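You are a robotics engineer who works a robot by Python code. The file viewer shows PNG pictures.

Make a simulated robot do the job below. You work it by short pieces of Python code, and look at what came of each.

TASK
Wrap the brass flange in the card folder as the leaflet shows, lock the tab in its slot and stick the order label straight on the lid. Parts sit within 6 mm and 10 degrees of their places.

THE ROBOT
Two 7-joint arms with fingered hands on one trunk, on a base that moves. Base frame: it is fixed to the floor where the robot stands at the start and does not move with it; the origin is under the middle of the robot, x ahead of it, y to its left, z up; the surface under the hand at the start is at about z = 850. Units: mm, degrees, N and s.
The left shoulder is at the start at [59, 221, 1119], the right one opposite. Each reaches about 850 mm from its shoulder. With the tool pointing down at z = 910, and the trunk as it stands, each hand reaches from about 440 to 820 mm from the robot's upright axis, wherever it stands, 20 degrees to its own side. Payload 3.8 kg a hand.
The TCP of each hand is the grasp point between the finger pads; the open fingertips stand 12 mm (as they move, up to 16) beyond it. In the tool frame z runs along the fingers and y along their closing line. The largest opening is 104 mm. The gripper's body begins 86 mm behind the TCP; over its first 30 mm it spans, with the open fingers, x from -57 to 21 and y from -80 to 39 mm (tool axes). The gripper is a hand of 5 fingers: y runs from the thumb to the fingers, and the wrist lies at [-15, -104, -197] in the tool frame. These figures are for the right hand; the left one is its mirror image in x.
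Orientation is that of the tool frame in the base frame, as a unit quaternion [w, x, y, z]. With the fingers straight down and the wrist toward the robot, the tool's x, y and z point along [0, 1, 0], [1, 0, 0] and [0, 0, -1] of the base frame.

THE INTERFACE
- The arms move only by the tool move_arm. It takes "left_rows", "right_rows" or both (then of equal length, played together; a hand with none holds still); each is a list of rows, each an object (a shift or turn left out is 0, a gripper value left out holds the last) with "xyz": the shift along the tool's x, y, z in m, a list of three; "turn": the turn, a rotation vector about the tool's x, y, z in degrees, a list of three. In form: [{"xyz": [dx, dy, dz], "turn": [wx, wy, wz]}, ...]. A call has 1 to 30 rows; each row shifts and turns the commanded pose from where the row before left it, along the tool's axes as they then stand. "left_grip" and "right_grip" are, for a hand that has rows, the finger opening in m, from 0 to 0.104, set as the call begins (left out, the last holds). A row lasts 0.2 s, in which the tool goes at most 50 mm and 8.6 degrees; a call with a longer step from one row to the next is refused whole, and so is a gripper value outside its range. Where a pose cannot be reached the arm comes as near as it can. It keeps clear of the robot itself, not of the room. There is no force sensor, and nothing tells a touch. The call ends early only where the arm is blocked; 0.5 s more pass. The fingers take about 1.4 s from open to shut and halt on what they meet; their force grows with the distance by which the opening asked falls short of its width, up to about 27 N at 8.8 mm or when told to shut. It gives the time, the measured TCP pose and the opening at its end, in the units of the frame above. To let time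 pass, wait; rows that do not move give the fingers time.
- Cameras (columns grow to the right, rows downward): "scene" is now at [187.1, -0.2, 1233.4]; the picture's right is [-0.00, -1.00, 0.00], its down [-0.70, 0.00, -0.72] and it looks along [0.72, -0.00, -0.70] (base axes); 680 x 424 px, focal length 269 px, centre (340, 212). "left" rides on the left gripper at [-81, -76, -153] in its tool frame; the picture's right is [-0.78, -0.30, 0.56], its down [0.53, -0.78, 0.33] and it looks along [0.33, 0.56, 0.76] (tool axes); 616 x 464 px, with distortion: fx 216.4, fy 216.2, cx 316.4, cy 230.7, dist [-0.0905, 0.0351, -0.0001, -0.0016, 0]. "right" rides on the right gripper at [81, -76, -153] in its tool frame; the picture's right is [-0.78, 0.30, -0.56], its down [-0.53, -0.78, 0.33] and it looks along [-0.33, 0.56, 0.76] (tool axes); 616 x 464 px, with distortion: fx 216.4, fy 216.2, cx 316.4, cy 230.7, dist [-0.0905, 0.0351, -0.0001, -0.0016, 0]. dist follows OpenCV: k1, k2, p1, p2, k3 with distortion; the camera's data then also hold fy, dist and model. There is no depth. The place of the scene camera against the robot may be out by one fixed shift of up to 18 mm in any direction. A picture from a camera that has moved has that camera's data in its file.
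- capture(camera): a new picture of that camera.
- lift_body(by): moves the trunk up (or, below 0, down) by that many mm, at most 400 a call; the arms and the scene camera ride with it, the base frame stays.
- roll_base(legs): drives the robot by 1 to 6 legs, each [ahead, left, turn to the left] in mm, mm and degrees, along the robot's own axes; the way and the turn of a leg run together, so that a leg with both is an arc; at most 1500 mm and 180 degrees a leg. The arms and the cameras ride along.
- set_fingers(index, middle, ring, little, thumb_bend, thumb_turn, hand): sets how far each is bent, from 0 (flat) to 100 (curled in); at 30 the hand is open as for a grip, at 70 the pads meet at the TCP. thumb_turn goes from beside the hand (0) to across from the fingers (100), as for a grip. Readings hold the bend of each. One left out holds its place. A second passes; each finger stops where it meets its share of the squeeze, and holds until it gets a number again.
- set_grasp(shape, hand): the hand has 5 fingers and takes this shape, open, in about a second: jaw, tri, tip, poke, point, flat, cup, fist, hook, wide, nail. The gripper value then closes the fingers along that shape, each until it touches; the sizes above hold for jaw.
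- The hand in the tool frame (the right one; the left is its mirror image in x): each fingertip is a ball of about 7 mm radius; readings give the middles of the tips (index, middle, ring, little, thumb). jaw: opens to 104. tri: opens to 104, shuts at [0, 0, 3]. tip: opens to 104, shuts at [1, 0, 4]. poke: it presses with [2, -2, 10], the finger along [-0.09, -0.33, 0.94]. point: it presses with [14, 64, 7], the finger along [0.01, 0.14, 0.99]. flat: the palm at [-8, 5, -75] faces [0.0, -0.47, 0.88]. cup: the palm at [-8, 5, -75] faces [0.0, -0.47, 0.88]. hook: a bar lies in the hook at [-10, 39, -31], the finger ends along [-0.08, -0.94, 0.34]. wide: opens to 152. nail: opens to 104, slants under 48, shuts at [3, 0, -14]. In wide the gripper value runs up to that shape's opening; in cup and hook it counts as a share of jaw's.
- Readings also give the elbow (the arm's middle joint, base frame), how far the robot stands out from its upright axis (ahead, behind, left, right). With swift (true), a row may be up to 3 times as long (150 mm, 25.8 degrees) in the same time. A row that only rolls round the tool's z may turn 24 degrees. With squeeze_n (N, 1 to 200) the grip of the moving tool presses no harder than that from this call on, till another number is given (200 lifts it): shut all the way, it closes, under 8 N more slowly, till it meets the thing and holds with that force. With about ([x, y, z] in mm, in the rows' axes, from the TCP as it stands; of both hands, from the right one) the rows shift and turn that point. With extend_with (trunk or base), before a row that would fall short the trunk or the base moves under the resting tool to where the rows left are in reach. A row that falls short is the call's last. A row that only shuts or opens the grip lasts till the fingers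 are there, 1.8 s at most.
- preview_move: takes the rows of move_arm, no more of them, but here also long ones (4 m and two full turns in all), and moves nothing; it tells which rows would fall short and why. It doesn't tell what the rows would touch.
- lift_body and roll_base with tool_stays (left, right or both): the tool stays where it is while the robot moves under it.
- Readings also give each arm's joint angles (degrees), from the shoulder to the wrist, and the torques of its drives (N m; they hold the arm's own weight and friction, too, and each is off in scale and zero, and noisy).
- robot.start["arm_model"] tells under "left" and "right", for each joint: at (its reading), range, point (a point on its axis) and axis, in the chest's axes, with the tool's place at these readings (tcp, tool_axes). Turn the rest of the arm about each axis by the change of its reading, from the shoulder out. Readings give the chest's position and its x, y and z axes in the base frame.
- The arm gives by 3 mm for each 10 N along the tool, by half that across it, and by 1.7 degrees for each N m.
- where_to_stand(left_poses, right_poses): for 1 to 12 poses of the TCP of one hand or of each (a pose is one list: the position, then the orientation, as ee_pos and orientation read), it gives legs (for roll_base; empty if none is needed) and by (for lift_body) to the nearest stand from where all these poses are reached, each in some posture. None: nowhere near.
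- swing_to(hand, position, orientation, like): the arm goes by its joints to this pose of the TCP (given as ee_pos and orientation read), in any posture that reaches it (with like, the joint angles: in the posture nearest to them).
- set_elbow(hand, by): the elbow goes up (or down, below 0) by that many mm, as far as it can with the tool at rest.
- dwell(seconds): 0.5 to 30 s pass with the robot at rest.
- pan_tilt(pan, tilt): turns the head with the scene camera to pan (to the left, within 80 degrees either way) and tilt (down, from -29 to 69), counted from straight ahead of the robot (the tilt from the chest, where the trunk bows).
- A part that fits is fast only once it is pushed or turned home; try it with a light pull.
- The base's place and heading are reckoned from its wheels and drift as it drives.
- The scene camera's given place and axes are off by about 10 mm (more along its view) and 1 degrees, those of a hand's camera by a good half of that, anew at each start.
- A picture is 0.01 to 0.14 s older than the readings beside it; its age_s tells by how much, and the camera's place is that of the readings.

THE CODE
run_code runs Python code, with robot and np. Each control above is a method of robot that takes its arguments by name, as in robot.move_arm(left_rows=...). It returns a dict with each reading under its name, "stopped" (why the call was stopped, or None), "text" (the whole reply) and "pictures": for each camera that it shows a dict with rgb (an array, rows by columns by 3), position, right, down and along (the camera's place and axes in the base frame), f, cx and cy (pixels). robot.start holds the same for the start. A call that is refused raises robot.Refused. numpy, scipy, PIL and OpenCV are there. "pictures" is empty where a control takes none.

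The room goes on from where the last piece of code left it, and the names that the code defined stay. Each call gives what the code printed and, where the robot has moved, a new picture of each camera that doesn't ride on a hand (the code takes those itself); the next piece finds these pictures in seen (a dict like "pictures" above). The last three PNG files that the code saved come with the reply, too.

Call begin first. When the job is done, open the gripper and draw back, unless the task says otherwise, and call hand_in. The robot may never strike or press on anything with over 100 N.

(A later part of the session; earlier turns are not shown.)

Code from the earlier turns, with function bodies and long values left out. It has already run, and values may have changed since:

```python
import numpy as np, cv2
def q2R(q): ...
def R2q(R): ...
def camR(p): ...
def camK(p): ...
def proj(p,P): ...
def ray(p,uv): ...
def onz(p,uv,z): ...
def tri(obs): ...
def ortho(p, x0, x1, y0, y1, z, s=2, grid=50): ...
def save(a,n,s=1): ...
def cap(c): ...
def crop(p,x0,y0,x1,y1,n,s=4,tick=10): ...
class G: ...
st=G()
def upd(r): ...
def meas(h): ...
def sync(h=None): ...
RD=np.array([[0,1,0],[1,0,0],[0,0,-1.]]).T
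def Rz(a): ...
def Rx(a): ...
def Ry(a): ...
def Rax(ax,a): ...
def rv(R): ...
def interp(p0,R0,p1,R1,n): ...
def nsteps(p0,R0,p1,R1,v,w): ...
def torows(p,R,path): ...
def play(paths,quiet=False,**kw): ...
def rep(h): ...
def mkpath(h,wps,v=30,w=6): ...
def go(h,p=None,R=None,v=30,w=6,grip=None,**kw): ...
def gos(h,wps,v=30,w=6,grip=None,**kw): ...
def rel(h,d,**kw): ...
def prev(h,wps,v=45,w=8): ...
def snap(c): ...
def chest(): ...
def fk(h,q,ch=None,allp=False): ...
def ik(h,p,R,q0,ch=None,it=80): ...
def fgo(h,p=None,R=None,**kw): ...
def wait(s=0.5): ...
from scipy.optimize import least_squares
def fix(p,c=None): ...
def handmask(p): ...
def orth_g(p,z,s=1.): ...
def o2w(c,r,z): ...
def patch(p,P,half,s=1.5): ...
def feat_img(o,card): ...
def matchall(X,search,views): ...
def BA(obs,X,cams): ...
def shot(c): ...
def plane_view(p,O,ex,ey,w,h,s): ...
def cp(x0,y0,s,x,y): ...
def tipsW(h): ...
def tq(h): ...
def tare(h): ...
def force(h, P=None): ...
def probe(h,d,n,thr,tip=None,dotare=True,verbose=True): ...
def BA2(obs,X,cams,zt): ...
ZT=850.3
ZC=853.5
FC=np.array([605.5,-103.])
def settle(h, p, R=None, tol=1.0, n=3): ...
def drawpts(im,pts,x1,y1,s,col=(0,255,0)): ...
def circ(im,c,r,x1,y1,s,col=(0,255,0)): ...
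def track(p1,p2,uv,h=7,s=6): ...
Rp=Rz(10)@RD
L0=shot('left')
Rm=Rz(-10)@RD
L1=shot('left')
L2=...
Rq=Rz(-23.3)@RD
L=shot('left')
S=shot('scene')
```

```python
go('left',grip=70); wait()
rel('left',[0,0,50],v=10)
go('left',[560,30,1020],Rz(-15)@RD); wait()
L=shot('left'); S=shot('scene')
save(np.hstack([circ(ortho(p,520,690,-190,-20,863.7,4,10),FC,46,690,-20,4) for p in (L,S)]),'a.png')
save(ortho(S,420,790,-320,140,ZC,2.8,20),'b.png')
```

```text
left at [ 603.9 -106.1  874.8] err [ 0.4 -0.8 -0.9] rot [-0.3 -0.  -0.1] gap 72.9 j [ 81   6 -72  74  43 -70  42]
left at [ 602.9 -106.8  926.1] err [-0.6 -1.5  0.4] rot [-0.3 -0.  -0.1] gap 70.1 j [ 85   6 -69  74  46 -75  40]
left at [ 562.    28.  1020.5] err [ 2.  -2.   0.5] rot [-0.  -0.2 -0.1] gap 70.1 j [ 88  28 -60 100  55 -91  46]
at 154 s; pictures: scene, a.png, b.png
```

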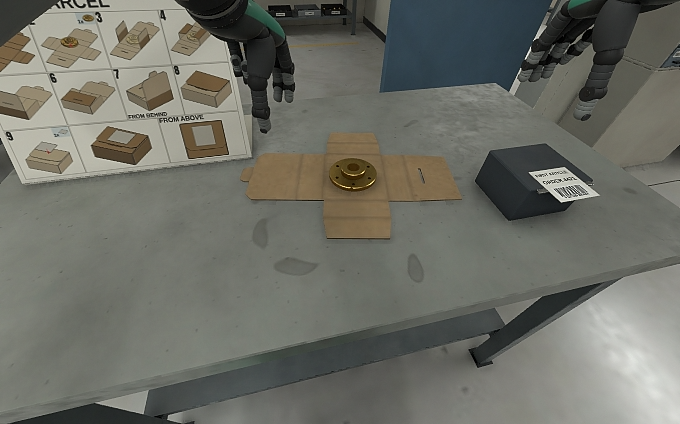

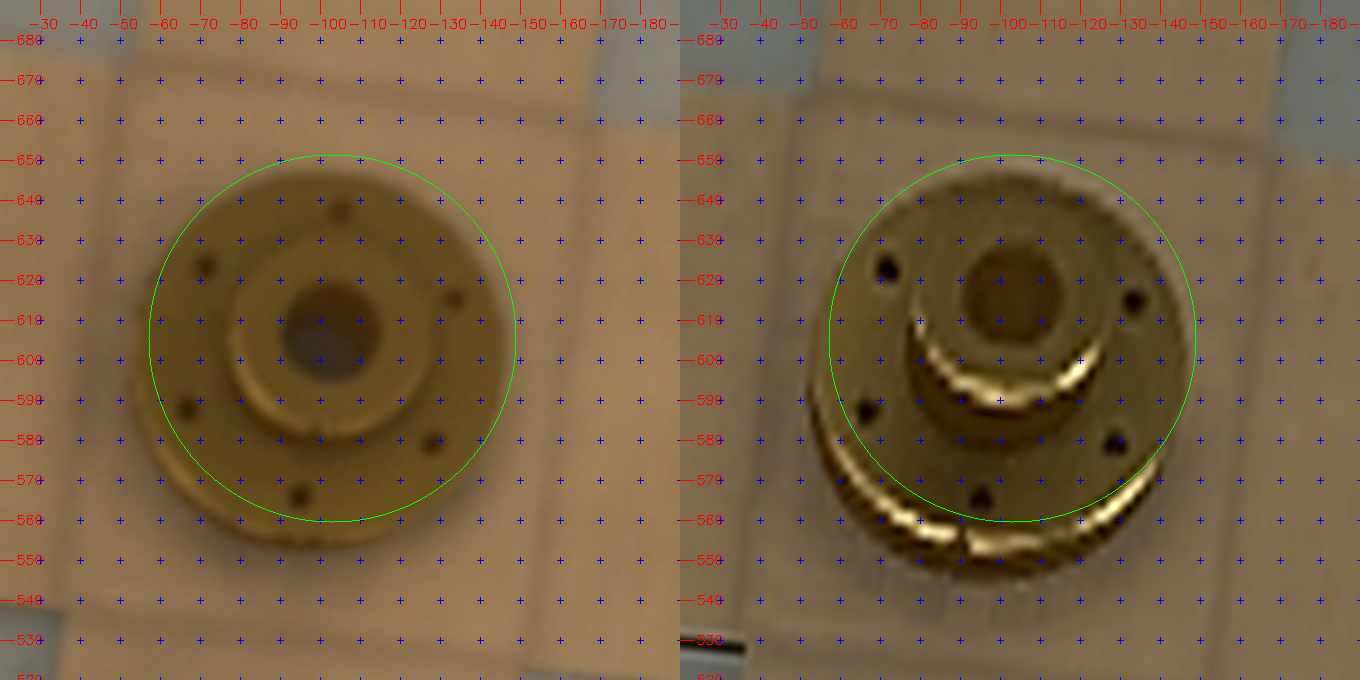

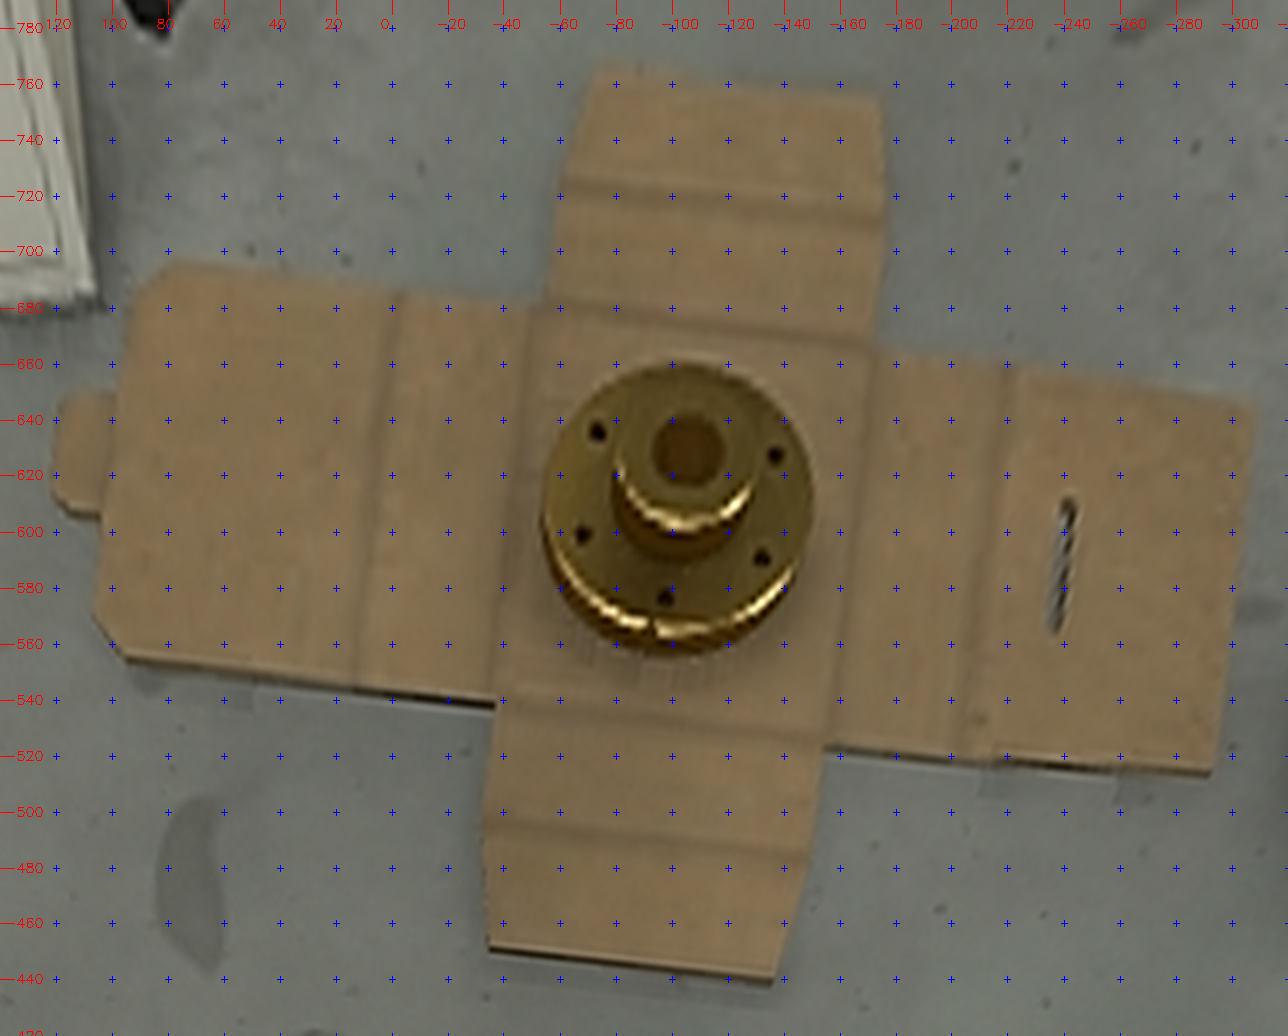

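```python
FC=np.array([602.5,-102.7]); FA=-6.7
def FW(u,v,z=0): return np.r_[FC+(Rz(FA)@[u,v,0])[:2],ZT+z]
def WF(P): 
    P=np.array(P,float); return (P-np.r_[FC,ZT])@Rz(FA)
go('left',[520,200,1000],Rz(-30)@RD)
upd(robot.set_grasp(shape='nail',hand='right'))
go('right',grip=44,quiet=True); wait()
print(st.r['right_bend'],st.r['right_fingertips'])
upd(robot.set_fingers(index=5,hand='right'))
print(st.r['right_bend'],st.r['right_fingertips'])
upd(robot.set_fingers(index=92,hand='right'))
print(st.r['right_bend'],st.r['right_fingertips'])
fgo('right',[420,-60,1060],Rz(90)@RD); wait()
S=shot('scene'); c=proj(S,meas('right')[0])[0].astype(int); print(c)
crop(S,c[0]-90,max(0,c[1]-90),c[0]+90,c[1]+30,'a.png',7,0)
```

```text
left at [518.6 199.8 999.2] err [-1.4 -0.2 -0.8] rot [ 0.1 -0.1  0. ] gap 70.1 j [ 74  62 -47 115  76 -77  16]
[62.0, 93.0, 95.0, 96.0, 41.0, 100.0] [[0.5, 28.3, -14.4], [-8.7, -3.5, -47.5], [-24.7, -7.1, -55.7], [-36.0, -8.1, -61.9], [1.2, -30.0, -14.4]]
[36.0, 93.0, 95.0, 96.0, 40.0, 100.0] [[8.5, 56.5, -8.3], [-8.7, -3.5, -47.5], [-24.7, -7.1, -55.7], [-36.0, -8.1, -61.9], [1.2, -30.0, -14.4]]
[69.0, 93.0, 95.0, 96.0, 40.0, 100.0] [[8.1, 19.2, -6.0], [-8.7, -3.5, -47.5], [-24.7, -7.1, -55.7], [-36.0, -8.1, -61.9], [1.2, -30.0, -14.4]]
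right at [ 422.9  -60.  1061.2] err [2.9 0.  1.2] rot [ 0.6 -0.1  0.2] gap 17.4 j [ 98  48 -64 110 114 -80 -25]
[351 129]
at 166 s; pictures: scene, a.png
```

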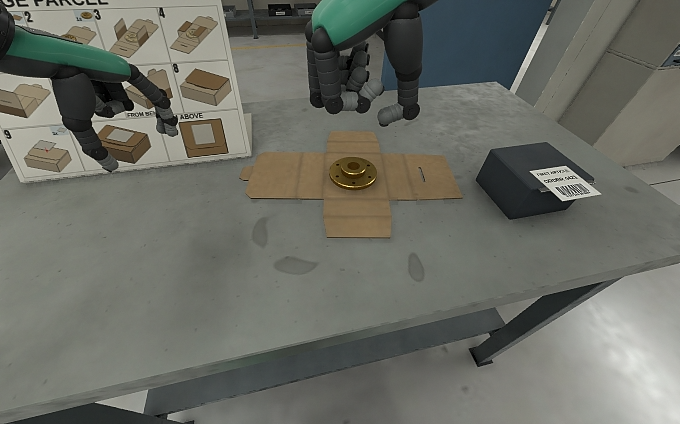

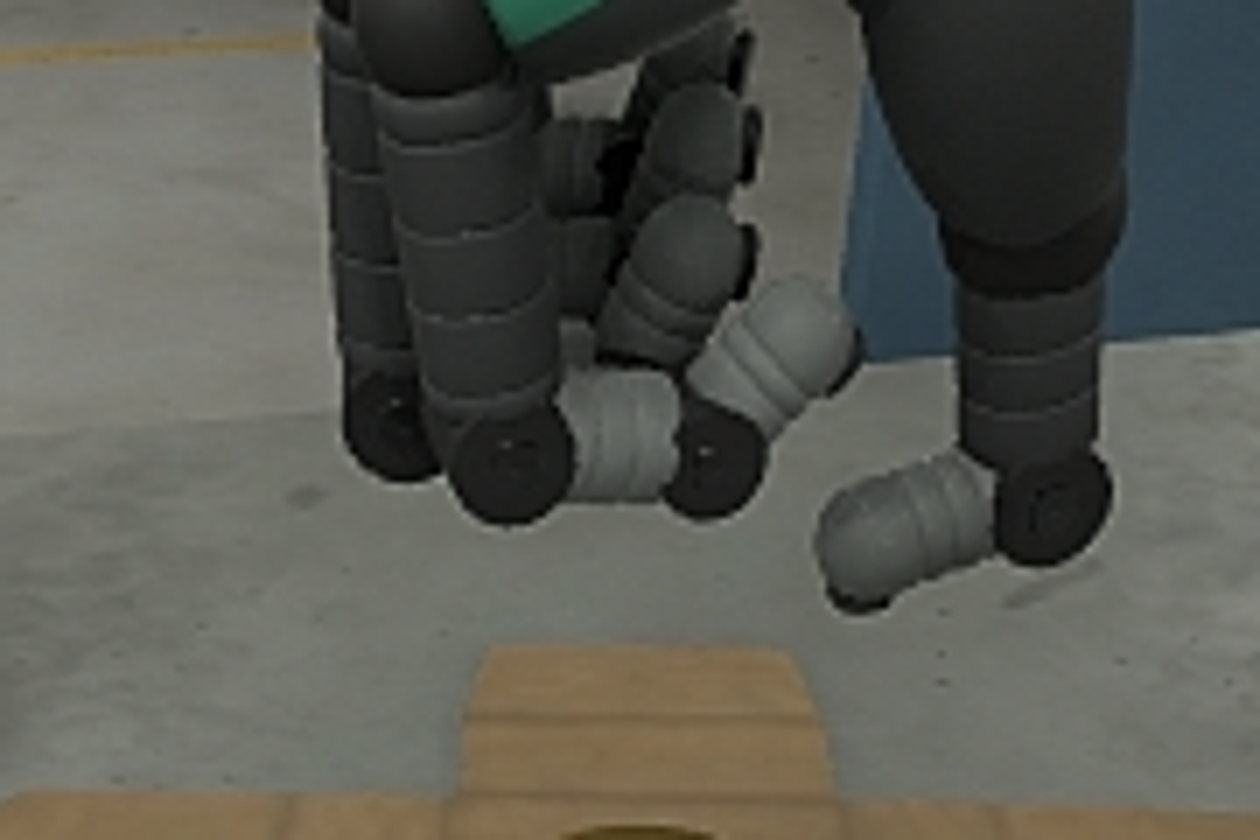

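```python
def fingers(h,w=2.5,**kw):
    upd(robot.set_fingers(hand=h,**kw)); 
    if w: wait(w)
    print(h,st.r[h+'_bend'],st.r[h+'_fingertips'])
fingers('right',index=0,middle=100,ring=100,little=100)
S=shot('scene'); c=proj(S,meas('right')[0])[0].astype(int)
crop(S,c[0]-130,max(0,c[1]-90),c[0]+70,c[1]+30,'a.png',6,0)
TH=np.array(st.r['right_fingertips'][4])
def tcp_for(P,R,off): return np.array(P,float)-R@np.array(off,float)
Rn=Rz(FA)@RD
sync('right')
go('right',tcp_for(FW(-158-16,0,50),Rn,TH),Rn)
```

```text
right [7.0, 100.0, 100.0, 100.0, 40.0, 100.0] [[10.5, 89.9, -19.9], [-9.7, -7.4, -57.6], [-25.1, -8.5, -62.1], [-36.1, -8.9, -67.1], [1.2, -30.0, -14.4]]
right at [457.6 -85.2 885.7] err [-1.7  1.9 -0.2] rot [-0.3  0.2  0.2] gap 111.9 j [ 88  46 -85 129  45 -92  88]
at 174 s; pictures: scene, a.png
```

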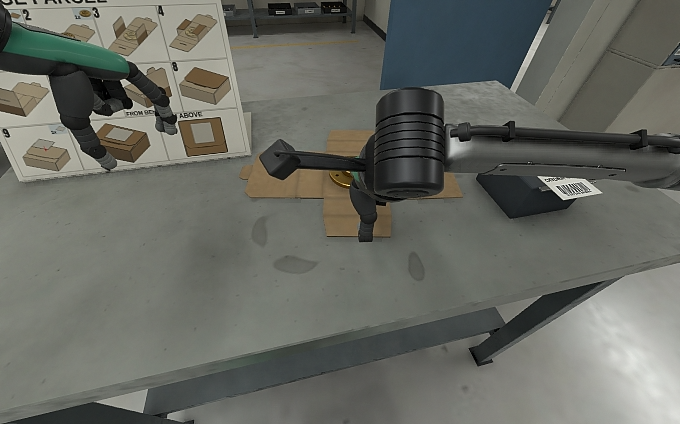

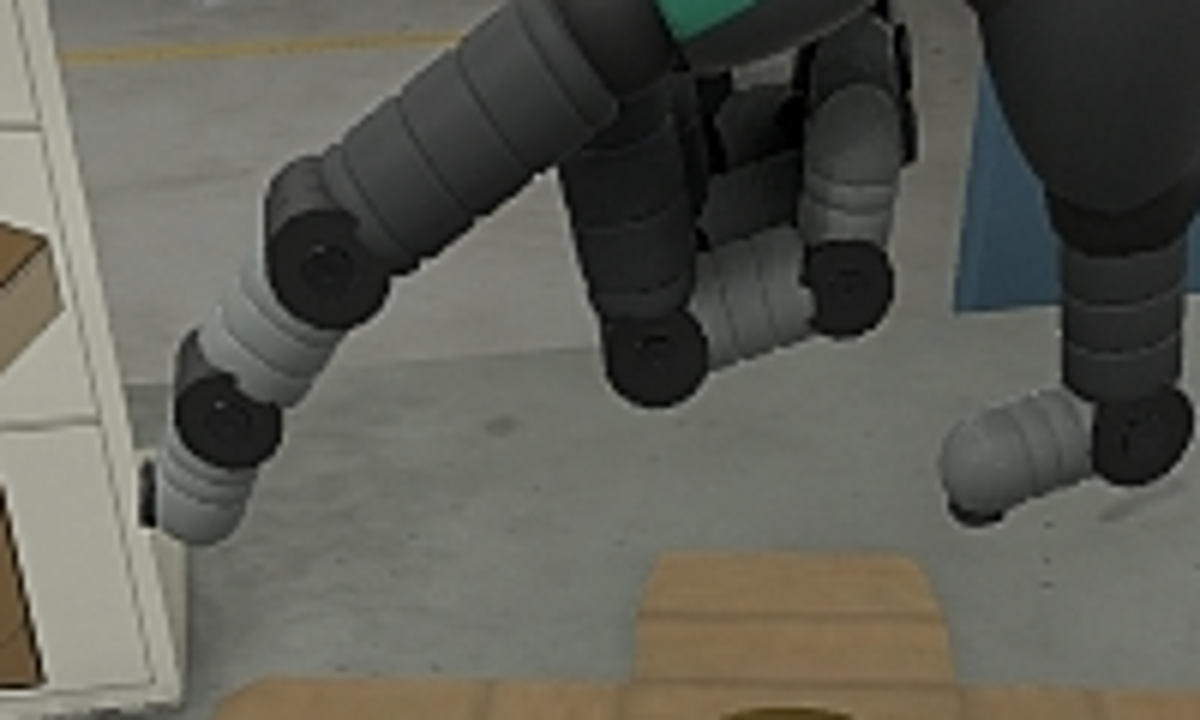

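```python
Rn=Rz(FA)@Ry(-10)@RD
def got(h,P,R,off,**kw): return go(h,tcp_for(P,R,off),R,**kw)
got('right',FW(-158-14,0,30),Rn,TH)
got('right',FW(-158-14,0,15),Rn,TH,v=6)
probe('right',[0,0,-1.2],10,2.5,tip=4)
print(WF(tipsW('right')))
R1=shot('right'); L=shot('left')
crop(R1,230,200,380,350,'a.png',6); save(L['rgb'],'b.png',2)
```

```text
right at [460.3 -86.9 872.4] err [-3.1  0.7  1.1] rot [-0.2  0.2  0.2] gap 111.9 j [ 86  46 -91 133  29 -92  93]
right at [460.8 -86.1 856.3] err [-2.6  1.5 -0. ] rot [-0.2  0.2  0.2] gap 111.9 j [ 85  46 -92 132  26 -90  94]
cmd [463.4 -87.6 855.1] e [-1.3  0.9 -1.1] tip [430.4 -81.8 863.1] F [ 0.4  0.1 -0.7]
cmd [463.4 -87.6 853.9] e [-2.1  0.1 -0.1] tip [429.6 -82.6 862.9] F [ 0.5  0.2 -0.7]
cmd [463.4 -87.6 852.7] e [-2.2  0.8 -0.9] tip [429.5 -81.9 860.9] F [ 0.8  0.2 -1.1]
cmd [463.4 -87.6 851.5] e [-2.4 -0.8 -0.2] tip [429.3 -83.5 860.4] F [ 0.1  0.1 -0. ]
cmd [463.4 -87.6 850.3] e [-0.8 -1.7 -0.6] tip [430.9 -84.4 858.8] F [-0.2 -0.1 -0.1]
cmd [463.4 -87.6 849.1] e [-1.1  0.9  0.4] tip [430.6 -81.8 858.6] F [1.  0.3 1. ]
cmd [463.4 -87.6 847.9] e [-1.1  0.9  1.4] tip [430.6 -81.8 858.4] F [-0.5 -0.4  3.2]
[[ -51.4   11.7   40.5]
 [-158.2  -10.    54.6]
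 [-160.   -25.4   58.9]
 [-161.2  -36.3   63.8]
 [-173.1    0.7    8.1]]
at 179 s; pictures: scene, a.png, b.png
```

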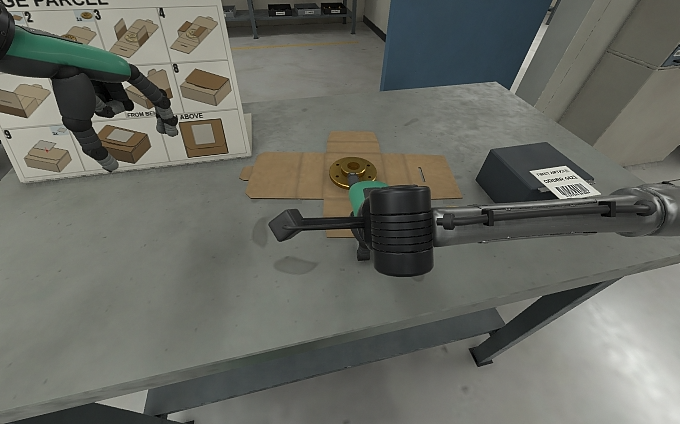

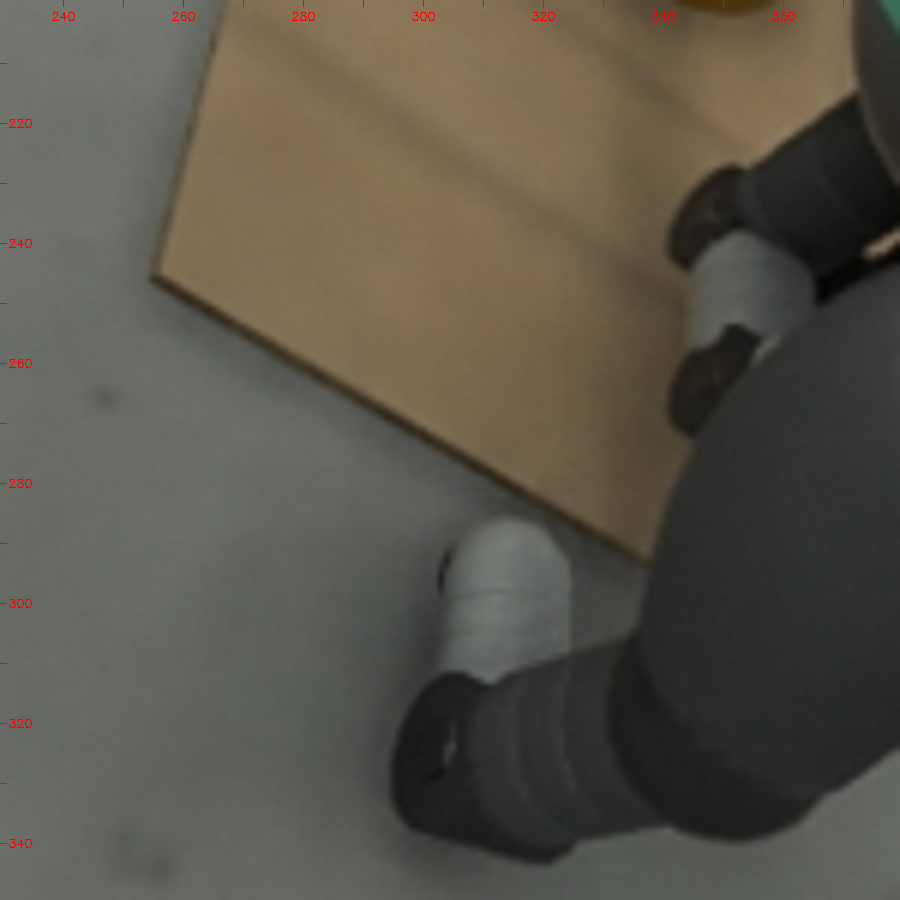

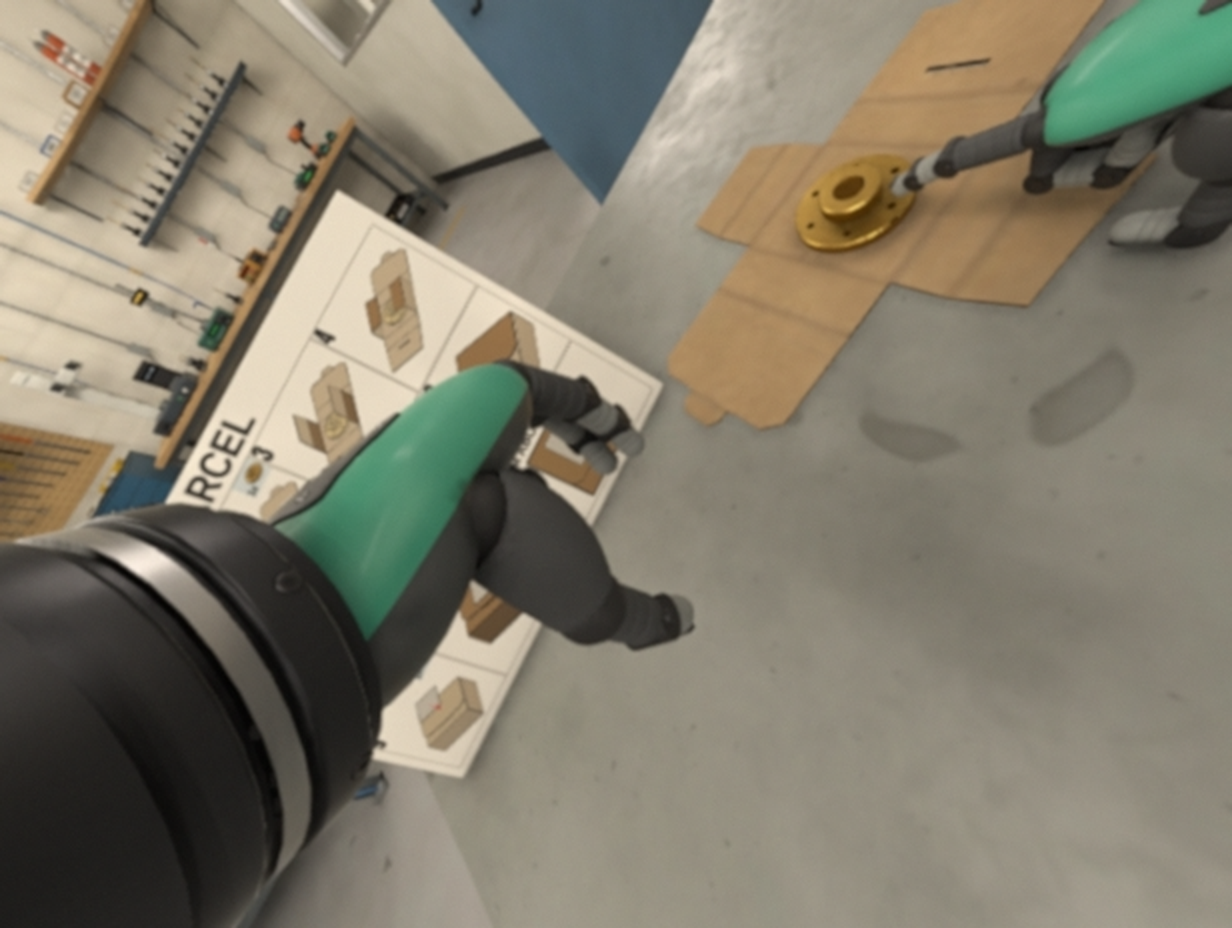

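```python
go('left',[520,130,930],Rz(-45)@Ry(-15)@RD)
U=Rz(FA)@[1,0,0]; V=Rz(FA)@[0,1,0]; Z=np.array([0,0,1.])
ims=[]
def lookat(p,P,half=40,s=5):
    c=proj(p,P)[0].astype(int); return crop(p,c[0]-half,c[1]-half,c[0]+half,c[1]+half,None,s,0)
def grid(ims,n,name):
    ims=list(ims)
    while len(ims)%n: ims.append(ims[0]*0)
    save(np.vstack([np.hstack(ims[i:i+n]) for i in range(0,len(ims),n)]),name)
a=[];b=[]
for i in range(6):
    rel('right',U*(5 if i==0 else 2.5),quiet=True); T=tipsW('right')
    print(WF(T[4]),force('right',T[4]))
    a.append(lookat(shot('right'),FW(-158,15,3),50,4)); b.append(lookat(shot('left'),FW(-150,10,3),50,4))
grid(a,3,'a.png'); grid(b,3,'b.png')
```

```text
left at [521.3 129.8 928. ] err [ 1.3 -0.2 -2. ] rot [ 0.1 -0.1  0.1] gap 70.1 j [ 60  63 -50 119  72 -50   5]
[-169.5   -0.9    6.6] [-0.1  0.7  1.8]
[-167.3   -1.1    6.9] [0.1 0.5 1.6]
[-164.3   -2.2    7.6] [0.6 0.2 2. ]
[-163.3   -1.1    7.5] [-2.2  0.8  0.3]
[-160.5   -1.     5.9] [-1.9  0.8 -0.8]
[-159.5   -0.1    7. ] [-2.1  0.5 -0.1]
at 184 s; pictures: scene, a.png, b.png
```

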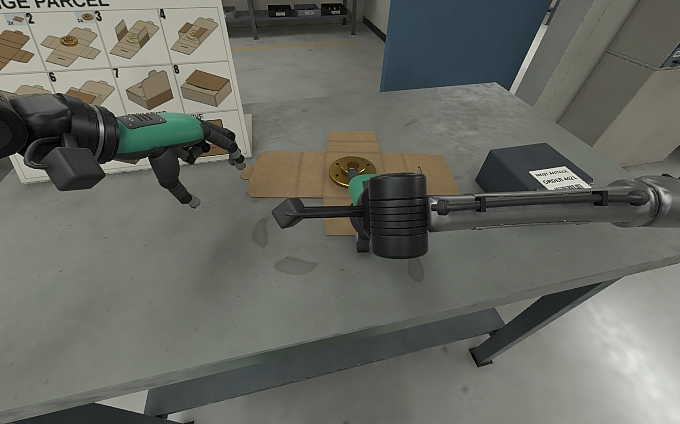

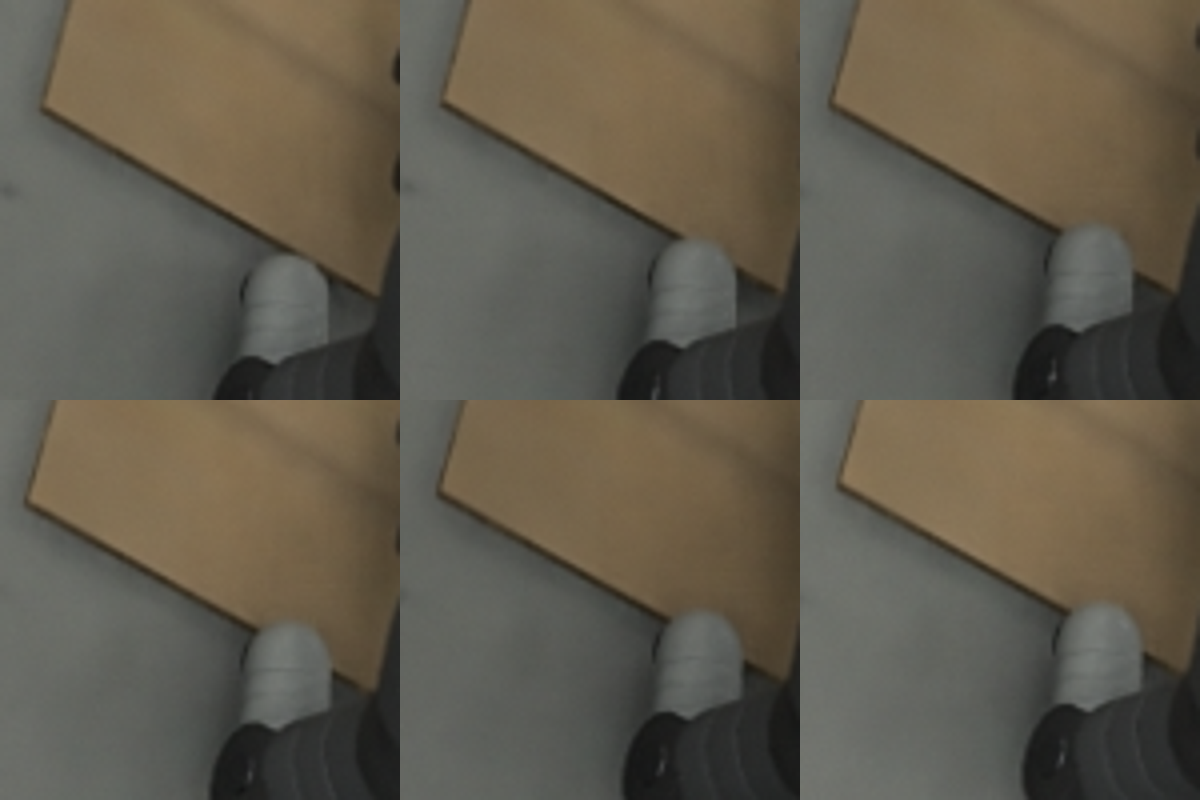

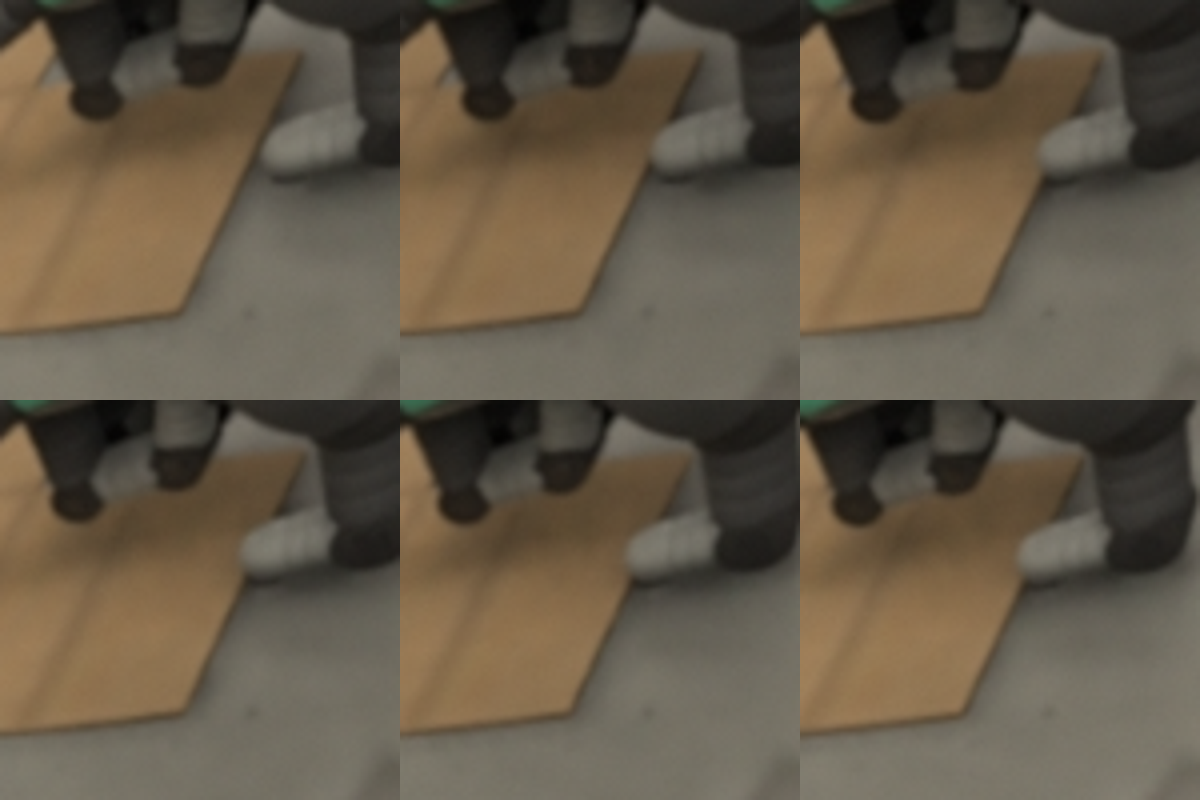

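```python
a=[];b=[]
for i in range(3):
    rel('right',U*2.5+Z*2.5,quiet=True); T=tipsW('right')
    print(WF(T[4]),force('right',T[4]))
    a.append(lookat(shot('right'),FW(-153,15,3),50,5)); b.append(lookat(shot('left'),FW(-150,10,3),50,5))
grid(a+b,3,'a.png')
```

```text
[-155.4   -1.6    8.1] [-1.4  0.1 -2.1]
[-151.8   -1.9   13.5] [-0.6  1.1 -2.8]
[-150.7   -0.5   15.5] [-1.8  0.3 -2.2]
at 186 s; pictures: scene, a.png
```

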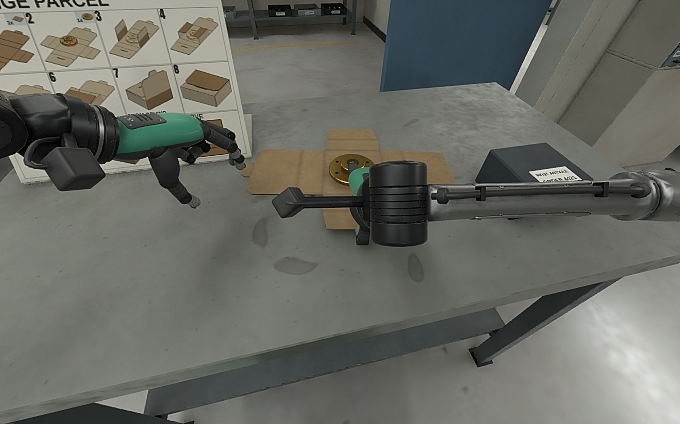

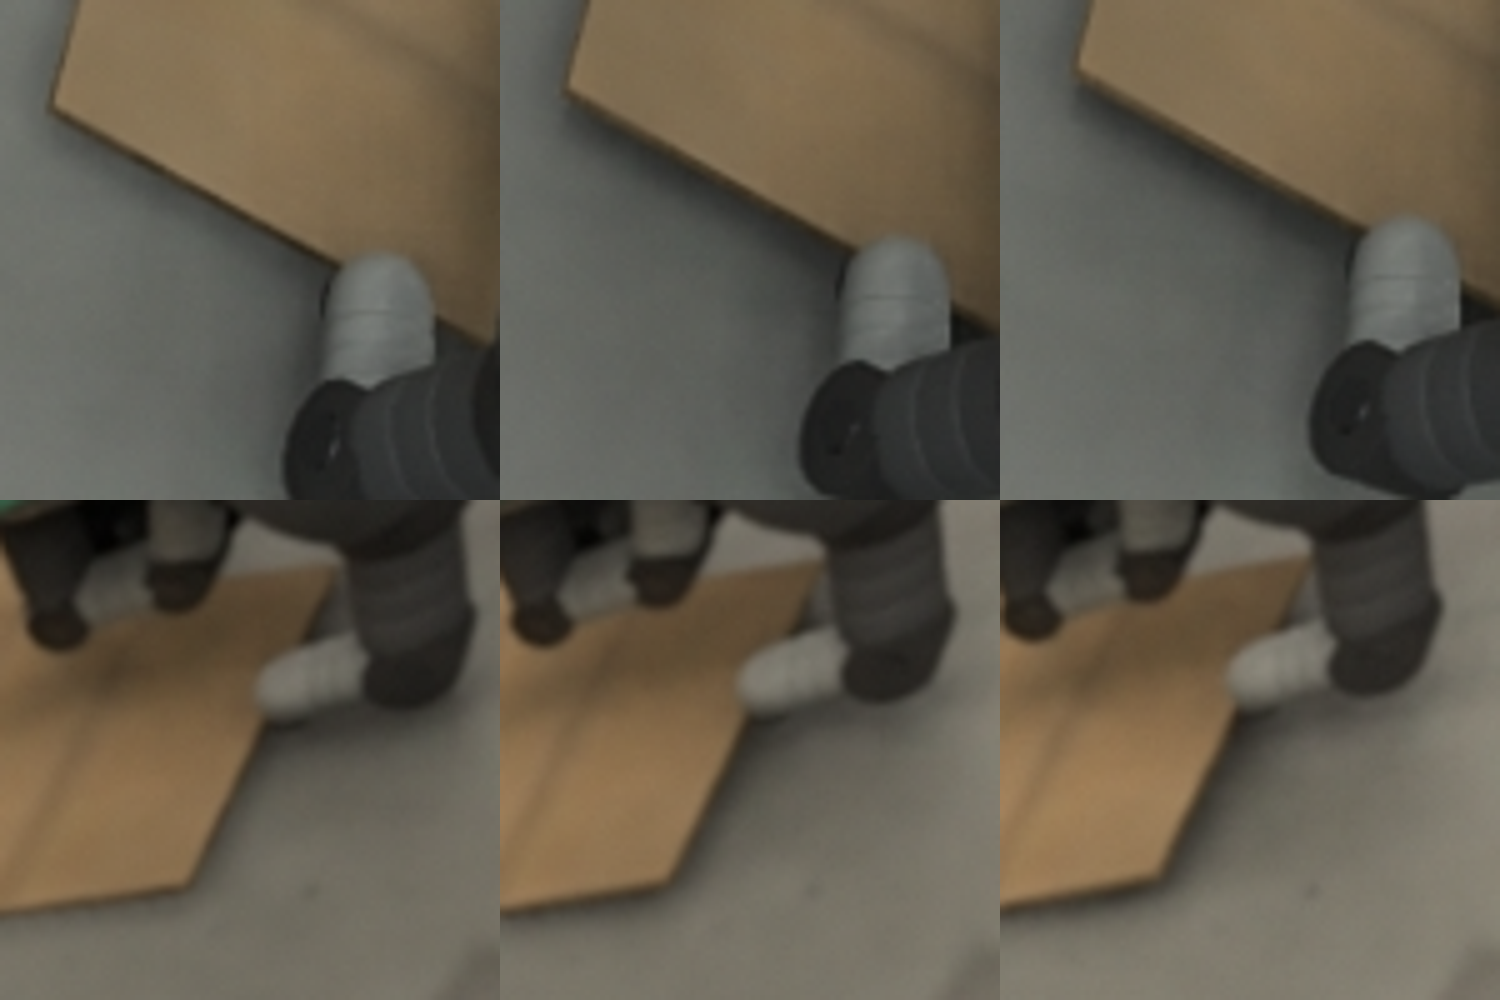

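```python
a=[];b=[]
for du,dz in [(1.5,4),(2,5),(3,6)]:
    rel('right',U*du+Z*dz,quiet=True,v=3); T=tipsW('right')
    print(WF(T[4]),force('right',T[4]))
    a.append(lookat(shot('right'),FW(-143,15,13),62,4)); b.append(lookat(shot('left'),FW(-120,10,13),62,4))
grid(a+b,3,'a.png')
```

```text
[-148.6   -1.    19.7] [-0.3  0.4 -2.9]
[-145.3   -0.3   25.1] [-2.1  0.1 -1.2]
[-141.6   -0.9   31.9] [ 0.8 -0.2 -1.6]
at 188 s; pictures: scene, a.png
```

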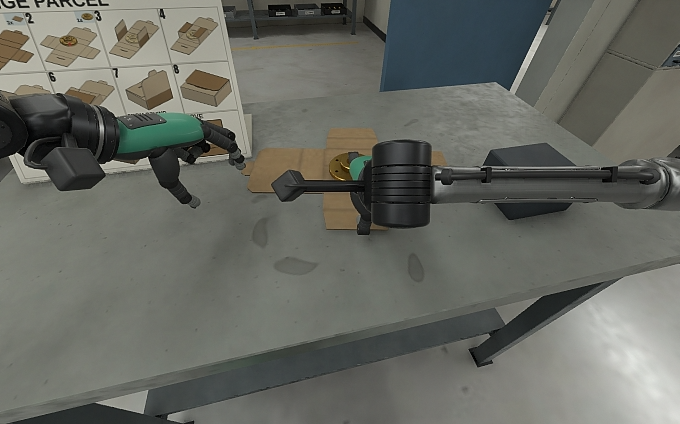

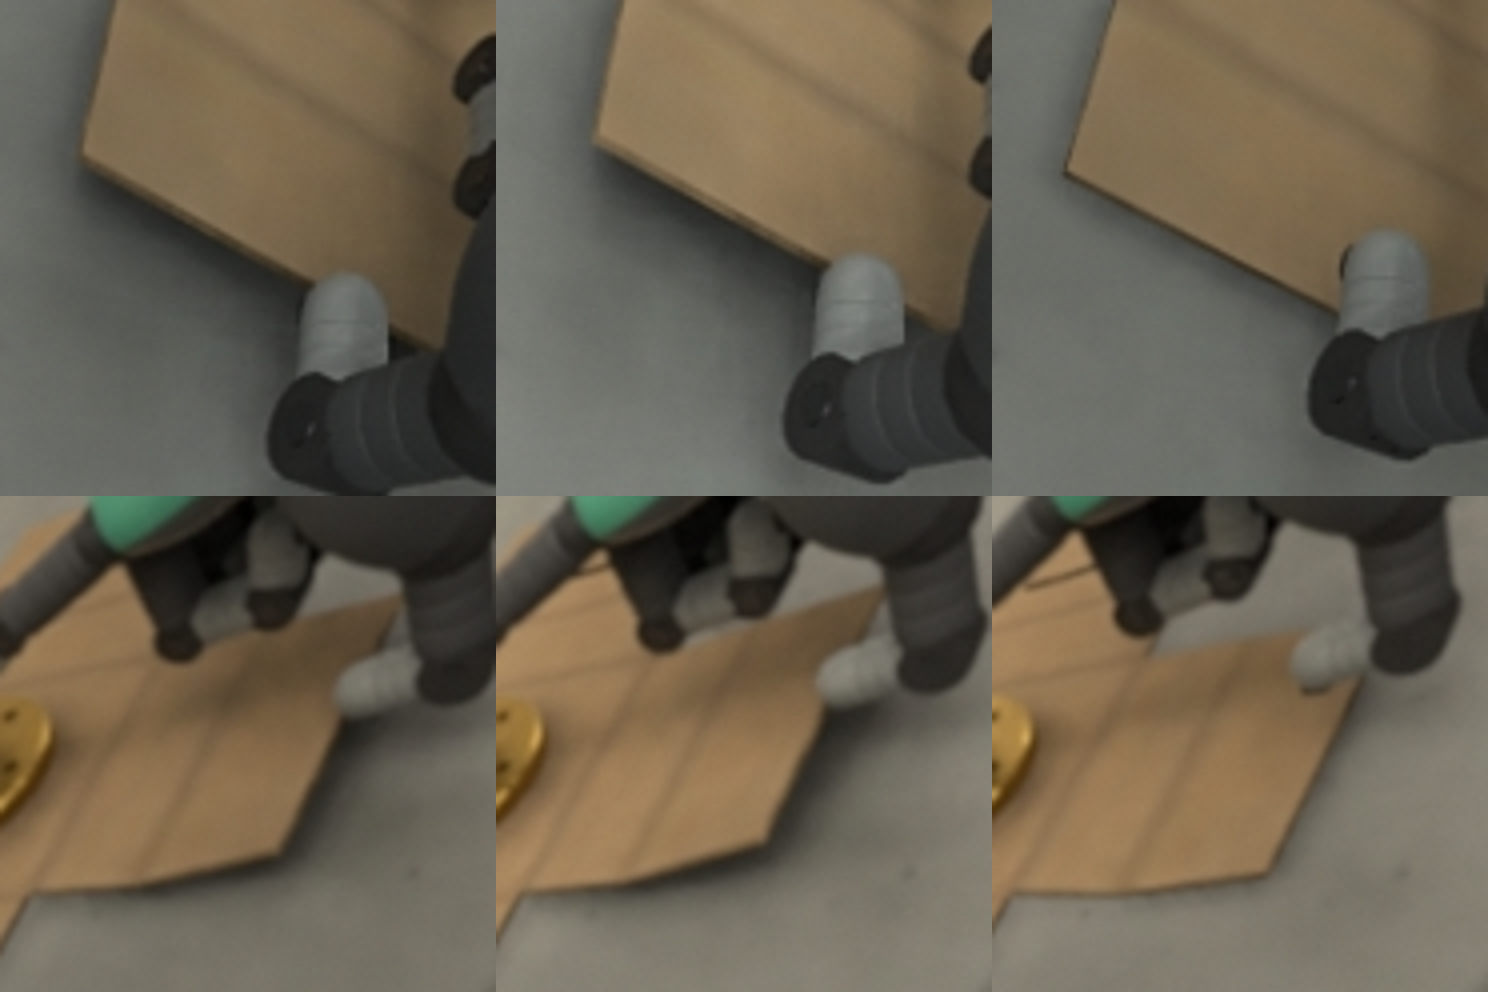

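```python
rel('right',[0,0,70])
go('right',[560,-230,1000],RD)
go('left',[500,200,1000],Rz(-30)@RD)
upd(robot.set_grasp(shape='nail',hand='right'))
go('right',grip=44,quiet=True); wait(1.5)
fingers('right',thumb_bend=0,thumb_turn=30,middle=100,ring=100,little=100)
src5=r'''
def rot2(a): a=np.radians(a); return np.array([[np.cos(a),-np.sin(a)],[np.sin(a),np.cos(a)]])
# flat outline segments (u,v) of the two long arms
OUT_LID=[((71.5,66),(71.5,191)),((-71.5,66),(-71.5,191)),((26,205),(57,205)),((-26,205),(-57,205))]
OUT_SLOT=[((71.5,-66),(71.5,-108)),((-71.5,-66),(-71.5,-108)),((71.5,-110),(66,-195)),((-71.5,-110),(-66,-195)),((-62,-197),(62,-197))]
def chroma(p):
    a=p['rgb'].astype(np.float32); return (a[:,:,0]-a[:,:,2])/(a.sum(2)+20)
def samp(im,uv): return cv2.remap(im,uv[:,0].astype(np.float32).reshape(1,-1),uv[:,1].astype(np.float32).reshape(1,-1),cv2.INTER_LINEAR).ravel()
def fitflat(pics,segs,c0,a0,rng=(25,8,4),z=853.0):
    c=np.array(c0,float); a=a0
    for r in rng:
        rows=[];res=[]
        for p in pics:
            ch=cv2.GaussianBlur(chroma(p),(0,0),.7); hm=handmask(p).astype(np.float32)
            for A,B in segs:
                A=np.array(A,float);B=np.array(B,float); L=np.linalg.norm(B-A); t=(B-A)/L; n=np.array([t[1],-t[0]])
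                mid=(A+B)/2
                if (abs(n[0])>.7 and n[0]*mid[0]<0) or (abs(n[1])>.7 and n[1]*mid[1]<0): n=-n
                for s in np.arange(4,L-3,8):
                    q=A+t*s; d=np.arange(-r-2,r+2.01,.5)
                    W=c+(q+d[:,None]*n)@rot2(a).T
                    uv=proj(p,np.c_[W,np.full(len(W),z)])
                    if uv.min()<2 or uv[:,0].max()>ch.shape[1]-3 or uv[:,1].max()>ch.shape[0]-3 or samp(hm,uv).min()<250: continue
                    v=samp(ch,uv); g=v[:-8]-v[8:]; k=g.argmax()
                    if g[k]<0.06: continue
                    w=np.clip(g-g[k]*.5,0,None); w[abs(np.arange(len(g))-k)>8]=0
                    off=(w*d[4:-4]).sum()/w.sum(); nw=rot2(a)@n; qw=rot2(a)@q
                    rows.append([nw[0],nw[1],np.radians(1)*(qw[0]*nw[1]-qw[1]*nw[0])]); res.append(off)
        rows=np.array(rows);res=np.array(res)
        s=least_squares(lambda x:rows@x-res,np.zeros(3),loss='cauchy',f_scale=1.0 if r<10 else 3)
        c=c+s.x[:2]; a+=s.x[2]
    print('folder',c,round(a,2),'n',len(res),'med',round(float(np.median(abs(s.fun))),2))
    return c,a
'''
open('h5.py','w').write(src5); exec(src5)
S=shot('scene'); Rr=shot('right'); L=shot('left')
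for ps in ([S],[Rr],[L],[S,Rr,L]): c,a=fitflat(ps,OUT_LID+OUT_SLOT,FC+[15,0],FA)
FC,FA=c,a
save(ortho(S,420,800,-330,140,ZC,2.6,20),'b.png'); save(Rr['rgb'],'a.png',1.5)
```

```text
right at [492.1 -89.8 938.7] err [-2.5  1.4 -1.7] rot [-0.1  0.3  0.3] gap 111.8 j [ 94  46 -84 129  40 -92  86]
right at [ 559.  -229.9  998.6] err [-1.   0.1 -1.4] rot [-0.2  0.2  0.2] gap 111.8 j [ 98  62 -75 110  67 -78  48]
left at [500.1 199.3 997.5] err [ 0.1 -0.7 -2.5] rot [-0.4  0.   0. ] gap 70.1 j [ 73  65 -46 119  78 -77  18]
right [62.0, 100.0, 100.0, 100.0, 8.0, 29.0] [[1.1, 29.0, -14.6], [-9.0, -7.2, -58.0], [-25.5, -9.5, -62.1], [-35.8, -9.2, -67.6], [92.0, -61.7, -50.3]]
folder [ 617.4 -106.6] -6.75 n 49 med 0.42
folder [ 622.1 -102.5] -7.09 n 44 med 0.42
folder [ 620.3 -104.3] -6.79 n 34 med 0.14
folder [ 620.4 -106.7] -6.85 n 130 med 1.42
at 200 s; pictures: scene, b.png, a.png
```

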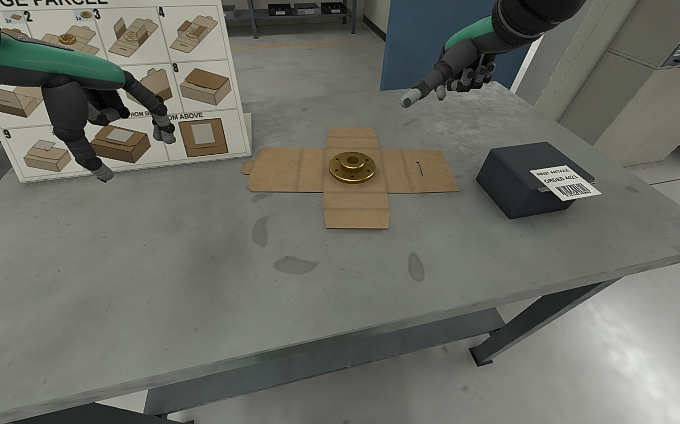

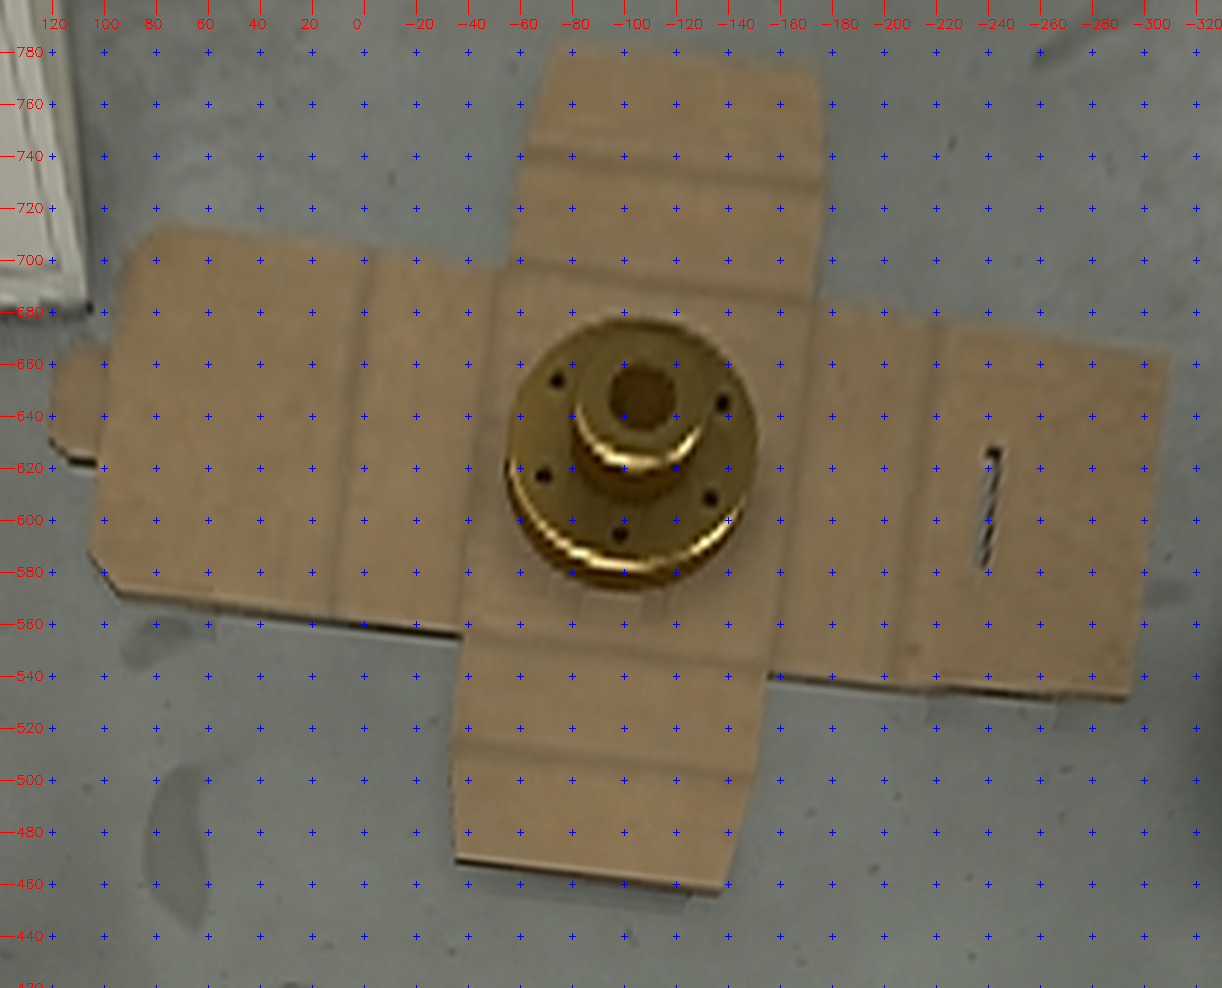

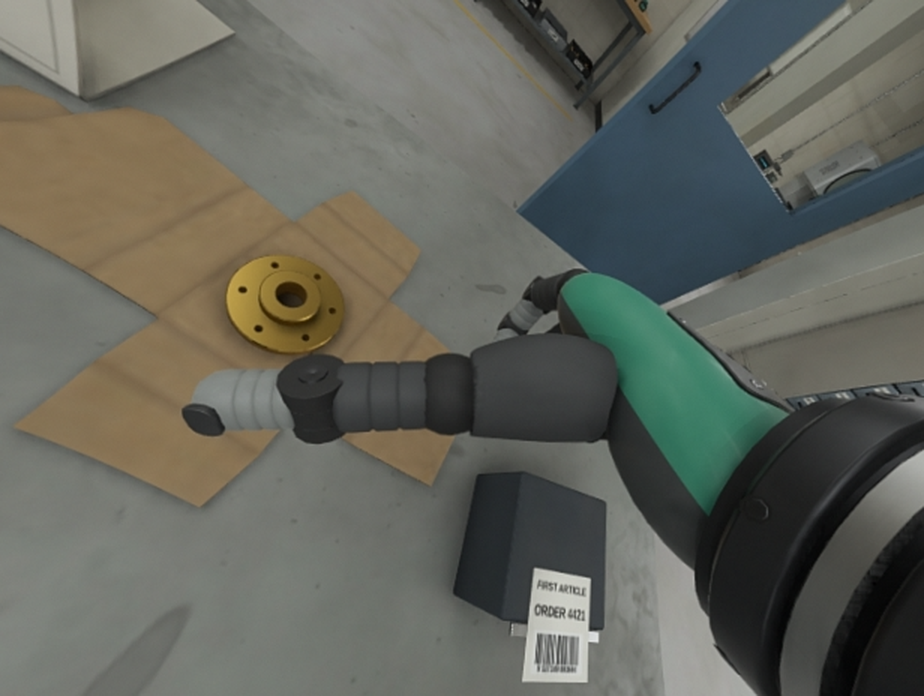

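```python
FC=np.array([620,-103.5]); FA=-6.8
U=Rz(FA)@[1,0,0]; V=Rz(FA)@[0,1,0]
fingers('right',thumb_bend=0,thumb_turn=100,w=2)
IX=np.array(st.r['right_fingertips'][0])
Rf=Rz(FA)@Ry(10)@RD
print(prev('right',[(tcp_for(FW(158+14,0,60),Rf,IX),Rf),(tcp_for(FW(158+14,0,8),Rf,IX),Rf)]))
```

```text
right [62.0, 100.0, 100.0, 100.0, 0.0, 97.0] [[1.1, 29.0, -14.6], [-9.0, -7.2, -58.0], [-25.5, -9.5, -62.1], [-35.8, -9.2, -67.6], [2.4, -78.2, -8.5]]
right hand would fall short: row 1, 2 (row 1: the arm is stretched; short by 14.0 mm and 1.0 degrees; the last pose is in reach with the trunk moved by -50.0 mm; with extend_with the robot looks for a place from which the rows are in reach)
right fingertips at the last pose, as now bent (base frame): [[789.0, -124.0, 857.0], [760.0, -130.0, 907.0], [757.0, -146.0, 911.0], [756.0, -157.0, 916.0], [683.0, -110.0, 870.0]]
at 203 s; pictures: scene
```

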